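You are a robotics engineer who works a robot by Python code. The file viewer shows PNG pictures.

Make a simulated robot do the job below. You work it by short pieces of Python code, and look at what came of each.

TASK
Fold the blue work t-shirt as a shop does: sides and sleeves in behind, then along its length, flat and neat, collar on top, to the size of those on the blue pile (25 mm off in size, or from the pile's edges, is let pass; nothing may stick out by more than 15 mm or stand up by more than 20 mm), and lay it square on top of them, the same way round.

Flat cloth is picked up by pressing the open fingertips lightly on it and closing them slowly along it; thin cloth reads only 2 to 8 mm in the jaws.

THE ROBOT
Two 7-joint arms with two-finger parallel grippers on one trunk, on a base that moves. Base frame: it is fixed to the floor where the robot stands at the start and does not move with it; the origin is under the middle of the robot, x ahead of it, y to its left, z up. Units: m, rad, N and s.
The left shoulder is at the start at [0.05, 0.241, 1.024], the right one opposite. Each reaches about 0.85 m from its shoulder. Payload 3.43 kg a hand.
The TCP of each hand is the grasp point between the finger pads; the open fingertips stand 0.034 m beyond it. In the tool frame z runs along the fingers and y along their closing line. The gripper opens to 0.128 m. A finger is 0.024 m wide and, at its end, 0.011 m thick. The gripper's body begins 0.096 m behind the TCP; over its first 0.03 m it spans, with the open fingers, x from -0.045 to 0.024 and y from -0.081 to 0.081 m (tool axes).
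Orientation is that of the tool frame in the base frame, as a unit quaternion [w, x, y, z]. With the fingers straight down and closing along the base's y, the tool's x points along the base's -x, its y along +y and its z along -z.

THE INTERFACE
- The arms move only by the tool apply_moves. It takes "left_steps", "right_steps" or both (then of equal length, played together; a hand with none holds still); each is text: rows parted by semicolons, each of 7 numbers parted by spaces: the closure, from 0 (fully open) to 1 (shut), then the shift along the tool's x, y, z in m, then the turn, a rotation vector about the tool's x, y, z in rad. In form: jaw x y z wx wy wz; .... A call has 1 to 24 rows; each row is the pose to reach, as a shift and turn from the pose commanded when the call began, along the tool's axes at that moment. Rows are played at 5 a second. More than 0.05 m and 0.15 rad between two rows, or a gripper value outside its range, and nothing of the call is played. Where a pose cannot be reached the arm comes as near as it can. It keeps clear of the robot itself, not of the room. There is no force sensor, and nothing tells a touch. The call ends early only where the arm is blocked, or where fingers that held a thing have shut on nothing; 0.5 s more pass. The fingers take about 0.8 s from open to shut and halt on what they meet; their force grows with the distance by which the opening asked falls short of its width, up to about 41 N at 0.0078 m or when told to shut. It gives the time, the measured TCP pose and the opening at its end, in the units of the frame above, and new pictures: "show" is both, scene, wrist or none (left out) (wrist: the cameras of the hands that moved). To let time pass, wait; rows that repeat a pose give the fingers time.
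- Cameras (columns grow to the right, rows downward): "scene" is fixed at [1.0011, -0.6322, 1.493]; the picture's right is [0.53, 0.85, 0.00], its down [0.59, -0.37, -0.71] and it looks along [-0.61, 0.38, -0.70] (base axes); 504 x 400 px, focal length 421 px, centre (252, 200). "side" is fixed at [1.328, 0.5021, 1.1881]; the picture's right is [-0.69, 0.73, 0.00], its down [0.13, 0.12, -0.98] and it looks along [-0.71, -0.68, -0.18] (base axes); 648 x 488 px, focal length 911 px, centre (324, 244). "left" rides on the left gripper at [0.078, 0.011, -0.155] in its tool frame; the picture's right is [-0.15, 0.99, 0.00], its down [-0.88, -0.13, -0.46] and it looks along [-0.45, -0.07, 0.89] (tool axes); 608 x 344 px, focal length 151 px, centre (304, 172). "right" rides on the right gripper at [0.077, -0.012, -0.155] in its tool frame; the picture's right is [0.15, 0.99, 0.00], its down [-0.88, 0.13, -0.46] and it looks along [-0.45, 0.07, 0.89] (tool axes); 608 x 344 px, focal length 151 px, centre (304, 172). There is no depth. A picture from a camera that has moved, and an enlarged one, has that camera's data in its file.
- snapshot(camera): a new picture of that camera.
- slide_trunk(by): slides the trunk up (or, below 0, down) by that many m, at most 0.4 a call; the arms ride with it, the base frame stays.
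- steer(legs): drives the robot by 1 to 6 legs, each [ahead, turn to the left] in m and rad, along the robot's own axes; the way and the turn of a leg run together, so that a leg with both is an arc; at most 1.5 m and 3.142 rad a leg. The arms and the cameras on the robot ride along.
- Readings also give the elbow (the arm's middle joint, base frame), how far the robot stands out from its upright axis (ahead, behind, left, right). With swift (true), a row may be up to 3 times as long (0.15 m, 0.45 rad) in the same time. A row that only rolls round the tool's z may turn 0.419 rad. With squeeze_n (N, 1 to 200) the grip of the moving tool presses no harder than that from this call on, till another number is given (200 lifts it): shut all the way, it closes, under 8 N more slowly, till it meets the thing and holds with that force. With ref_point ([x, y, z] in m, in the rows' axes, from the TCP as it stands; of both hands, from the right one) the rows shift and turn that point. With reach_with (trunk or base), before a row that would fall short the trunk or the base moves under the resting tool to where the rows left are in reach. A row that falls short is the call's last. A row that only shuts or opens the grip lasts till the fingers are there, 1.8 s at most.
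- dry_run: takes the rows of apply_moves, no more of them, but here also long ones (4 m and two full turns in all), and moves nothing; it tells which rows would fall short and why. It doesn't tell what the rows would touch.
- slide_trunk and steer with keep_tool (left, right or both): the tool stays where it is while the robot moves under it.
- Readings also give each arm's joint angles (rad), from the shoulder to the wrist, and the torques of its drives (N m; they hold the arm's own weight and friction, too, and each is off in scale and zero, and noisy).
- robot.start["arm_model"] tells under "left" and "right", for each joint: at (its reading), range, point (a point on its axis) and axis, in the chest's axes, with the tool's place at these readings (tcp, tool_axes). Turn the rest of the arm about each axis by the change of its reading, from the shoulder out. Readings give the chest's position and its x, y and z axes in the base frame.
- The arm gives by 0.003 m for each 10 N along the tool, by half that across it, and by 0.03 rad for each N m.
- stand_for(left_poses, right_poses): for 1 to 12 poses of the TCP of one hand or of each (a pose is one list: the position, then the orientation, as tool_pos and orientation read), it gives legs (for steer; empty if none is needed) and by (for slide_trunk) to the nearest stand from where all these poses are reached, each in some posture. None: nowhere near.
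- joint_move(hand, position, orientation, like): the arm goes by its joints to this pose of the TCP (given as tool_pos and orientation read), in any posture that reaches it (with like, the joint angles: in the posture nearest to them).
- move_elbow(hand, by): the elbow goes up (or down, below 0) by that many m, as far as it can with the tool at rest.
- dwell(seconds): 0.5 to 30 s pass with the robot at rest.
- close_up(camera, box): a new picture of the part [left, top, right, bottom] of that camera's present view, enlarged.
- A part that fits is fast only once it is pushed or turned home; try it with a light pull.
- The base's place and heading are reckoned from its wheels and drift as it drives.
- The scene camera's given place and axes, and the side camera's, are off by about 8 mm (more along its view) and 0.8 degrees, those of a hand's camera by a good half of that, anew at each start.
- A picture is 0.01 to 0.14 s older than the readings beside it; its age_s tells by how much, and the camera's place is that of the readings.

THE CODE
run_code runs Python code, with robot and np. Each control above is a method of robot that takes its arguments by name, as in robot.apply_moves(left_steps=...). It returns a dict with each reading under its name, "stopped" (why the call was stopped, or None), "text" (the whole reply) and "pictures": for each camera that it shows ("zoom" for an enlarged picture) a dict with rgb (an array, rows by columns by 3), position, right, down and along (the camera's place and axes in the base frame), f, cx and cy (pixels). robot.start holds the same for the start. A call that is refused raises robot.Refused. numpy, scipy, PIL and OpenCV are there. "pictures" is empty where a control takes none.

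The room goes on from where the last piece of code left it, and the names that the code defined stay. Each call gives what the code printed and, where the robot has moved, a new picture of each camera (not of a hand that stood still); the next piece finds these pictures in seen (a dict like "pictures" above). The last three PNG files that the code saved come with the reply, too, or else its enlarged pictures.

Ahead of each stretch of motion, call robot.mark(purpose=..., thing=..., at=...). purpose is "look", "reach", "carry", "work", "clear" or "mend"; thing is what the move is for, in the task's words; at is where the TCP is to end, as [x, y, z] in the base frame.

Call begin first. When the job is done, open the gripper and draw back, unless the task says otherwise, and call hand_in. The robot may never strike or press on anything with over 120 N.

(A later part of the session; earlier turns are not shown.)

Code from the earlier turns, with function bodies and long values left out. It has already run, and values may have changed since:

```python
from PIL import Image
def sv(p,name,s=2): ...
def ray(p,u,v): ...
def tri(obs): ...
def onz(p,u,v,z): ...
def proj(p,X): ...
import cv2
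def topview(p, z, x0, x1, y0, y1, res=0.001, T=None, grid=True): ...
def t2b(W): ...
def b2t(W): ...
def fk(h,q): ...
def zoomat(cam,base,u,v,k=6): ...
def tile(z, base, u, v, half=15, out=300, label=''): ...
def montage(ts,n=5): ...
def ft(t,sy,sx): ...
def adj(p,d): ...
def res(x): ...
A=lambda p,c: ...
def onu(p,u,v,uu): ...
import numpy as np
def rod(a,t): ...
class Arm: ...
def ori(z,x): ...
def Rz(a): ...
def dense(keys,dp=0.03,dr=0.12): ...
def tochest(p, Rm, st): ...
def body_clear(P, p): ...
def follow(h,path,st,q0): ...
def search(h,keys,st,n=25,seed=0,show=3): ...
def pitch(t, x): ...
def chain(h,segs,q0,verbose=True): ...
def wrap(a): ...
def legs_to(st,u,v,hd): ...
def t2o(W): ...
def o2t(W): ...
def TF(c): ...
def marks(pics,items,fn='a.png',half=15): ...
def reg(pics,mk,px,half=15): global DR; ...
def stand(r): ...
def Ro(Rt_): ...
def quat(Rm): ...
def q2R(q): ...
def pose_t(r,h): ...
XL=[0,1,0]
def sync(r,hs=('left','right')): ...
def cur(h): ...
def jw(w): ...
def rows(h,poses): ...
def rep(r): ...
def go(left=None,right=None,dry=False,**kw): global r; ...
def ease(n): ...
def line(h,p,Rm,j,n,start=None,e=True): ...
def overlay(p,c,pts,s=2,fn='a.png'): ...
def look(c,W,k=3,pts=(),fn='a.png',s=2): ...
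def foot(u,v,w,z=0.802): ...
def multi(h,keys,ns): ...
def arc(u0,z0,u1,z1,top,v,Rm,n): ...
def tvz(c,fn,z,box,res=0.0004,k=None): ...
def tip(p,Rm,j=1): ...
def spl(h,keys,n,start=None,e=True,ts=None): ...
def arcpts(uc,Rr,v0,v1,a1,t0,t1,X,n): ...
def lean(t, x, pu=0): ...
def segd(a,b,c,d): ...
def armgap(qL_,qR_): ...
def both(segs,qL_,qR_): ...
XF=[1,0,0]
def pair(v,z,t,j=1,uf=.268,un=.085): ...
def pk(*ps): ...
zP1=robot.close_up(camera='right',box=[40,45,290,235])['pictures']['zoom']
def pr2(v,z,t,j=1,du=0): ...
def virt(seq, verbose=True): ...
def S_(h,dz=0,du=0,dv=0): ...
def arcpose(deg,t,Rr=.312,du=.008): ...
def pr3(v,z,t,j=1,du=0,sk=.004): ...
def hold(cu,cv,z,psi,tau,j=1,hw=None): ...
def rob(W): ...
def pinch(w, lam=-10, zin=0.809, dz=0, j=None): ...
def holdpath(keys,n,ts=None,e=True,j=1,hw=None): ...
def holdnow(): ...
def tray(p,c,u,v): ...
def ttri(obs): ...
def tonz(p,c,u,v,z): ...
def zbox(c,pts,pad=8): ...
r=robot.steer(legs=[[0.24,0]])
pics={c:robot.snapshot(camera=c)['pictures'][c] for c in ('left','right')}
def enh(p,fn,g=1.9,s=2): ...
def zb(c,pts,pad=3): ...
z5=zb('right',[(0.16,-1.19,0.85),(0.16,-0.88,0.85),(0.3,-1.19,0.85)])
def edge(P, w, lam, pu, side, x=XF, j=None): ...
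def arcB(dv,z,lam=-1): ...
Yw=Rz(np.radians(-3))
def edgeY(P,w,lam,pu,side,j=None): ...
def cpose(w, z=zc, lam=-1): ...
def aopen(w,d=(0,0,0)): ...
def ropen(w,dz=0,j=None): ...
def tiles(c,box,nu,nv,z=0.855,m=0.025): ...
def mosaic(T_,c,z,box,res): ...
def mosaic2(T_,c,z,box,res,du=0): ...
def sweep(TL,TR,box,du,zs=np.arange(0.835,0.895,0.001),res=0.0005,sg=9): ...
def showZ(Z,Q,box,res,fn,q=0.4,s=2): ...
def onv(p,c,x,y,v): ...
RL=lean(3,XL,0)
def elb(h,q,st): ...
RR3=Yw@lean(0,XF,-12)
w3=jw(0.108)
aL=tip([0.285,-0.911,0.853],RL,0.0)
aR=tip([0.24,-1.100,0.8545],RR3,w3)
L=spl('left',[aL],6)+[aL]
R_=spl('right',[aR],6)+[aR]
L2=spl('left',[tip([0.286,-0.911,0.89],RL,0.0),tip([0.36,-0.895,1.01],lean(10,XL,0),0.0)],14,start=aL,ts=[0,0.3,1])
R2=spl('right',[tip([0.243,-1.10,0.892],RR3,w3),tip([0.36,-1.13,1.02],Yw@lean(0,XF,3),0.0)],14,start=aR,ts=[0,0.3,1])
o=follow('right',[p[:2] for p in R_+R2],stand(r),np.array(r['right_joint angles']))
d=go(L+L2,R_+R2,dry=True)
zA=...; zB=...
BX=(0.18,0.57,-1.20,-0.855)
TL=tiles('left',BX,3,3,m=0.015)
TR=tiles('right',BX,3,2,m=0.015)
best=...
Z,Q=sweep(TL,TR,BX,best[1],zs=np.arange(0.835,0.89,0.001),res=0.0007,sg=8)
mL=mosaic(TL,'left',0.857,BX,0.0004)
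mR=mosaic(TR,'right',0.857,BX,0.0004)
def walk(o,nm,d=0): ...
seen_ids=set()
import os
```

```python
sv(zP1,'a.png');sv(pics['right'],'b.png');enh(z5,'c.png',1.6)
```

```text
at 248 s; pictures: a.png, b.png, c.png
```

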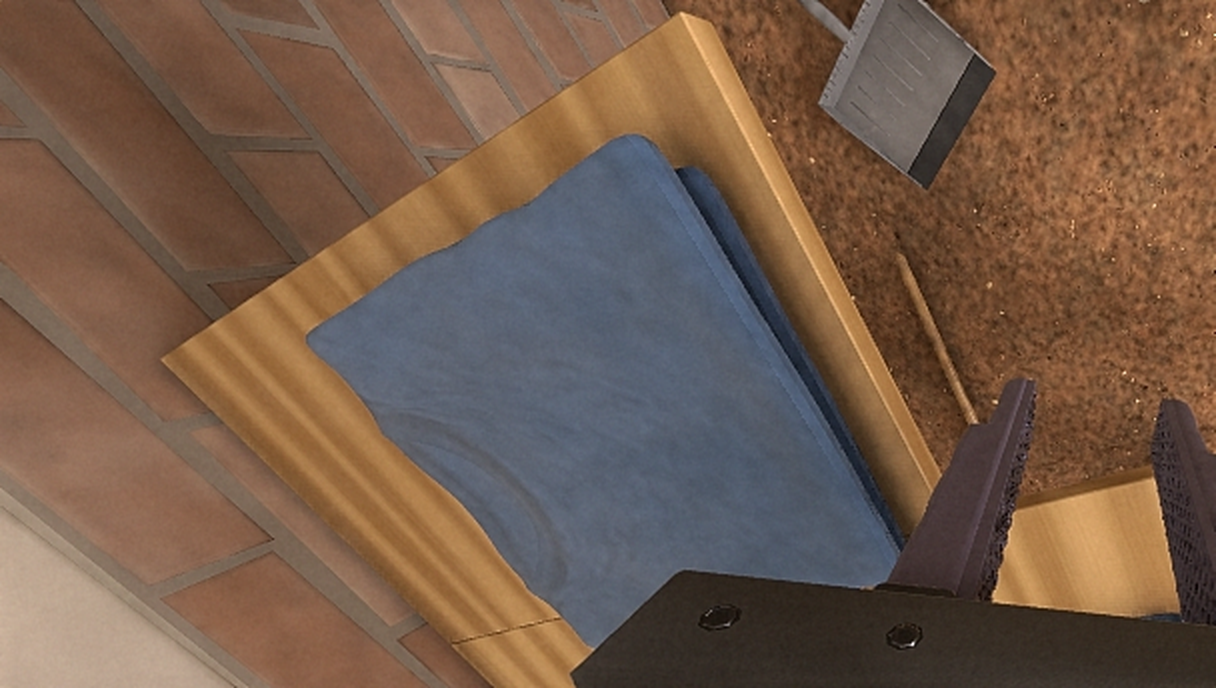

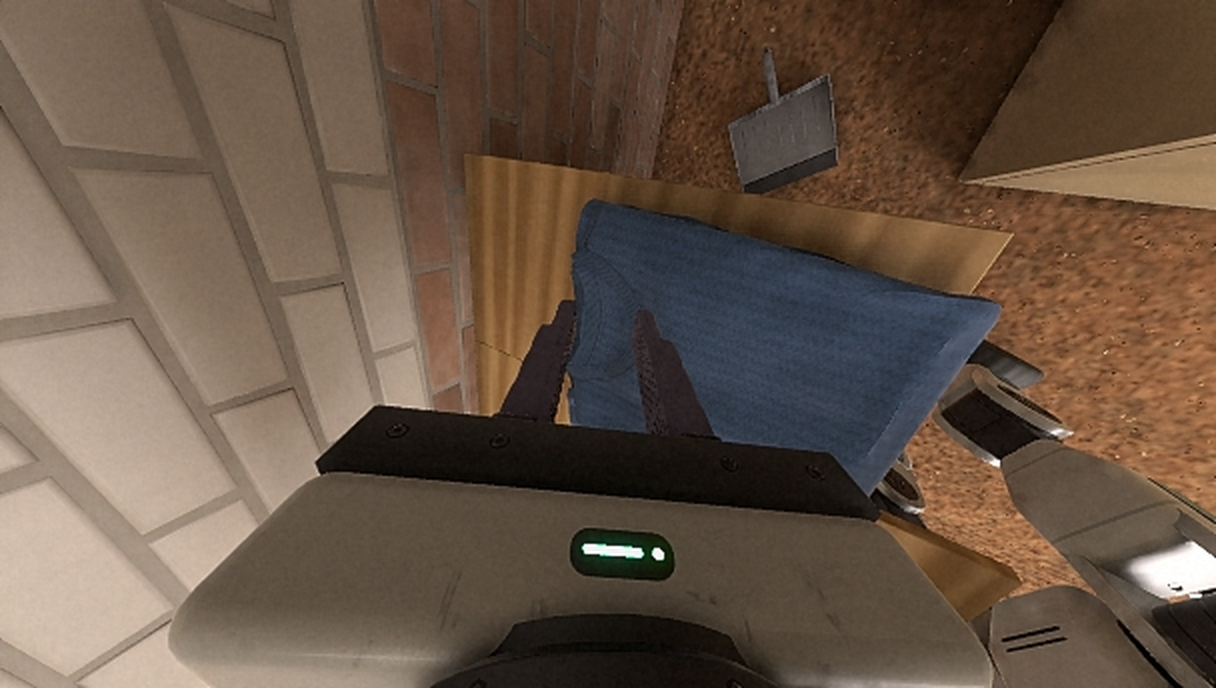

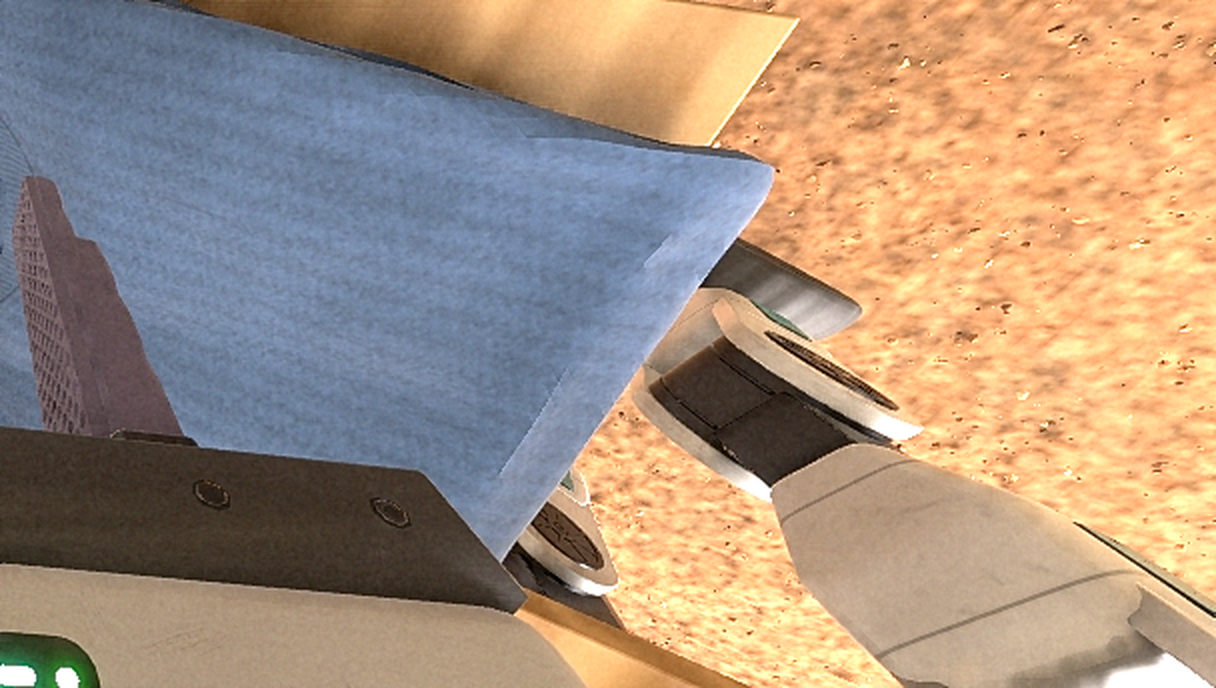

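```python
c1=tonz(zP1,'right',163,358,0.80);c2=tonz(zP1,'right',684,12,0.80);s1=tonz(zP1,'right',455,642,0.80);s2=tonz(zP1,'right',558,618,0.80)
e=(c1-c2)[:2];e/=np.linalg.norm(e);n=np.array([-e[1],e[0]])
f=lambda p:(round(float((p[:2]-c2[:2])@e),4),round(float((p[:2]-c2[:2])@n),4))
print('cam',f(tray(zP1,'right',0,0)[0]),'corners',f(c1),f(c2),'seam',f(s1),f(s2))
for z in(0.832,0.838):
    print(z,[f(tonz(zP1,'right',x,y,z)) for x,y in[(308,333),(350,305),(410,265),(455,243),(500,213),(530,201),(570,170),(615,139)]])
# present pictures: table edge and seam at z=0.80
def back(c,u,v,z0,z): 
    o=tray(zA if c=='left' else zB,c,0,0)[0];p=np.array([u,v,z0]);return (o+(p-o)*(z-o[2])/(z0-o[2])).round(4)
P=lambda x,y:(0.57-y*0.0004,-0.855-x*0.0004)
print('right cam: table edge',back('right',*P(857,400),0.857,0.80),'seam',back('right',*P(188,50),0.857,0.80))
print('left cam: seam',back('left',*P(62,50),0.857,0.80))
for x,y in[(36,150),(39,250),(46,540),(57,720),(70,885)]: print('pile top shirt left edge',back('left',*P(x,y),0.857,0.83))
for x,y in[(25,150),(24,500),(24,840)]: print('pile lower shirt left edge',back('left',*P(x,y),0.857,0.81))
```

```text
cam (-0.2182, 0.1656) corners (0.5954, -0.0) (0.0, 0.0) seam (0.5872, 0.3069) (0.4263, 0.3073)
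0.832 [(0.3538, 0.0477), (0.2995, 0.0462), (0.2299, 0.0445), (0.1868, 0.0464), (0.1432, 0.0451), (0.1193, 0.0473), (0.0834, 0.0447), (0.0474, 0.0433)]
0.838 [(0.3412, 0.0502), (0.288, 0.0489), (0.2199, 0.0471), (0.1778, 0.049), (0.1351, 0.0479), (0.1118, 0.0499), (0.0767, 0.0474), (0.0414, 0.046)]
right cam: table edge [ 0.4067 -1.2092  0.8   ] seam [ 0.5688 -0.8994  0.8   ]
left cam: seam [ 0.5816 -0.8958  0.8   ]
pile top shirt left edge [ 0.5216 -0.8761  0.83  ]
pile top shirt left edge [ 0.4783 -0.8774  0.83  ]
pile top shirt left edge [ 0.3526 -0.8805  0.83  ]
pile top shirt left edge [ 0.2746 -0.8852  0.83  ]
pile top shirt left edge [ 0.203  -0.8909  0.83  ]
pile lower shirt left edge [ 0.5302 -0.8761  0.81  ]
pile lower shirt left edge [ 0.3698 -0.8756  0.81  ]
pile lower shirt left edge [ 0.2141 -0.8756  0.81  ]
at 248 s; pictures: none, as the robot has not moved
```

```python
B2=(0.19,0.53,-0.92,-0.86)
T1=tiles('left',B2,3,1,m=0.008);T2=tiles('right',B2,3,1,m=0.008)
ims=[]
for T_,c,z in((T1,'left',0.8495),(T1,'left',0.862),(T2,'right',0.857)):
    m_=mosaic(T_,c,z,B2,0.0002);im=(np.clip((m_/255)**0.9*1.9,0,1)*255).astype(np.uint8)
    im=np.ascontiguousarray(np.rot90(im,-1))
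    for v in np.arange(-0.91,-0.865,0.01):
        y=int(round((B2[3]-v)/0.0002));ov=im.copy();cv2.line(ov,(0,y),(im.shape[1],y),(255,255,0),1);im=cv2.addWeighted(ov,.35,im,.65,0);cv2.putText(im,'%.2f'%v,(2,y-2),0,0.5,(255,255,255),1)
    for u in np.arange(0.2,0.53,0.02):
        x=int(round((u-B2[0])/0.0002));cv2.putText(im,'%.2f'%u,(x-15,im.shape[0]-4),0,0.5,(255,255,255),1)
    ims.append(im)
Image.fromarray(np.vstack(ims)).save('a.png')
zS=robot.close_up(camera='side',box=[0,235,120,310])['pictures']['zoom'];enh(zS,'s.png',2.0)
```

```text
at 248 s; pictures: a.png, s.png
```

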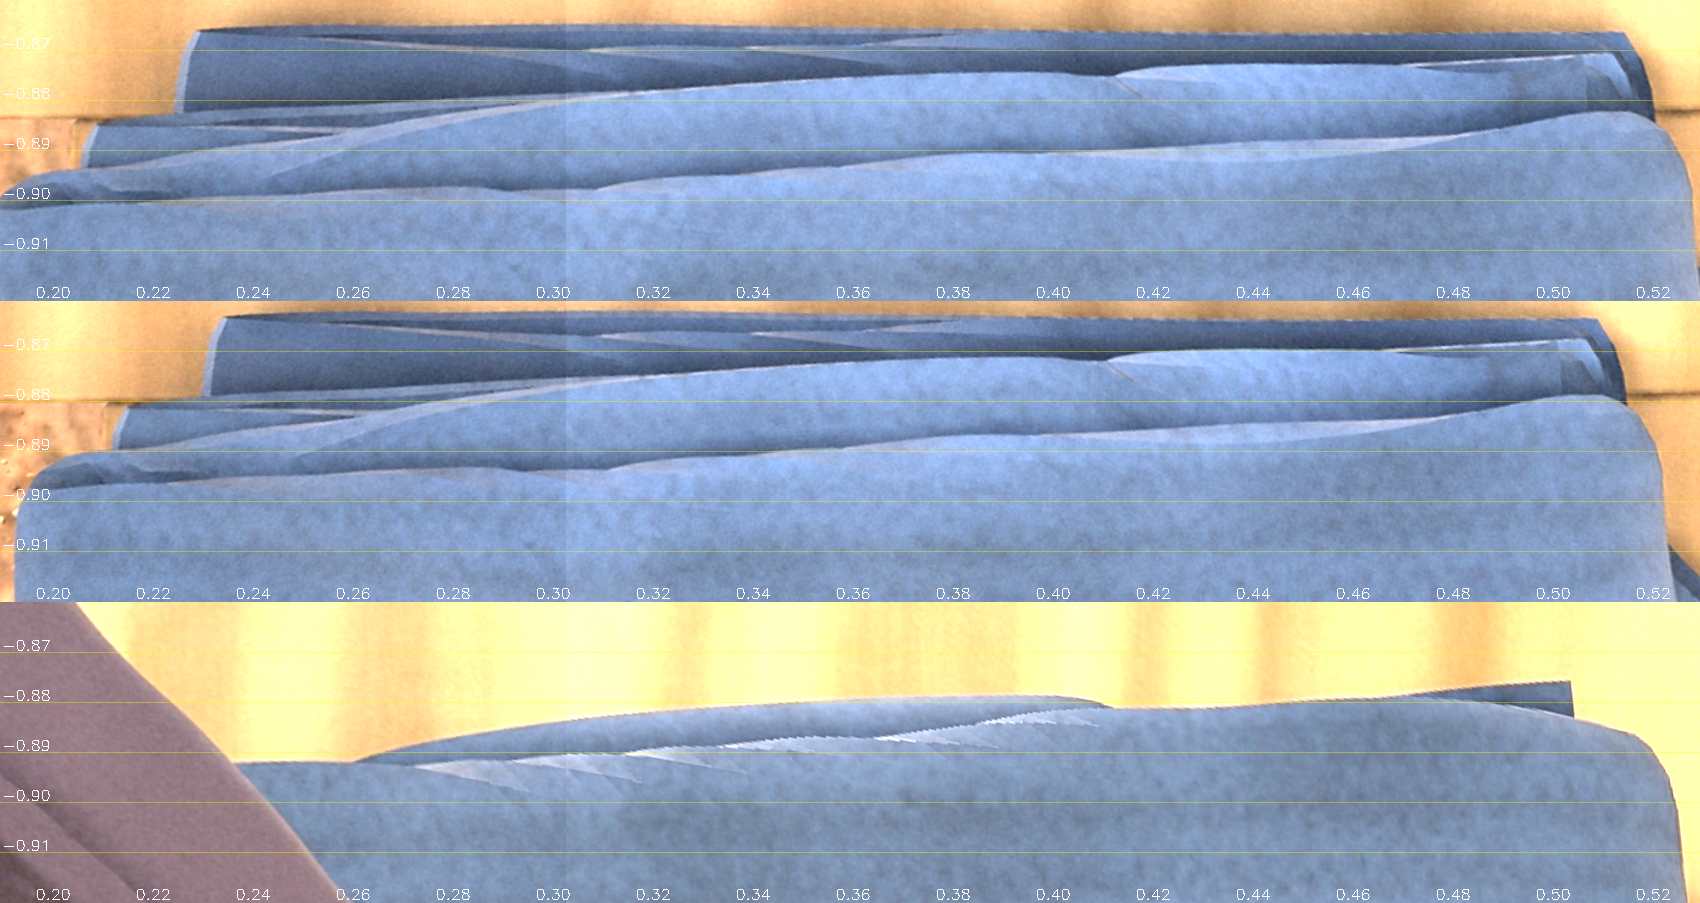

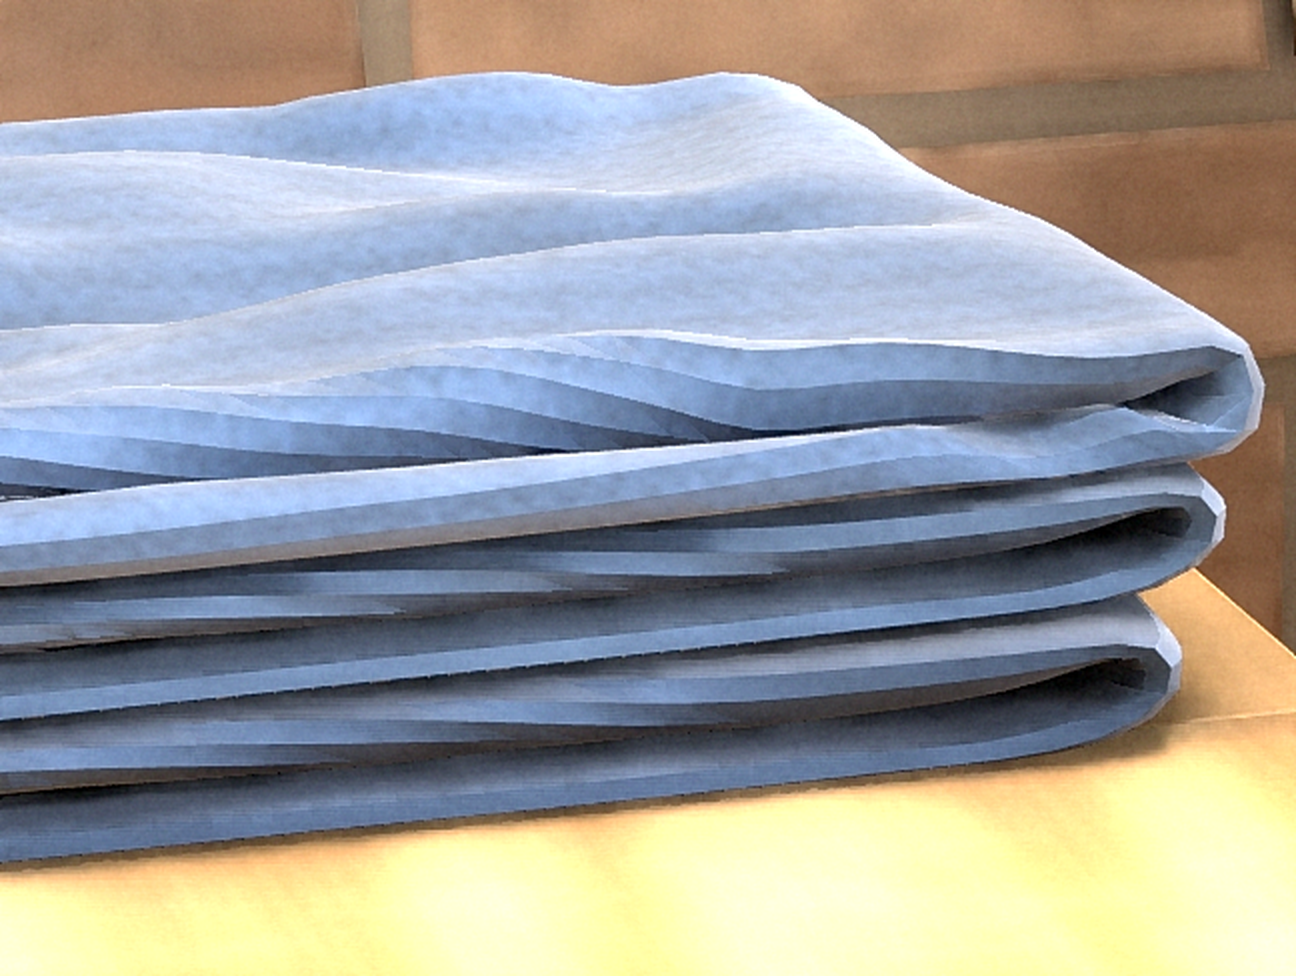

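Request:
hand_in()

```text
Handed in.
```

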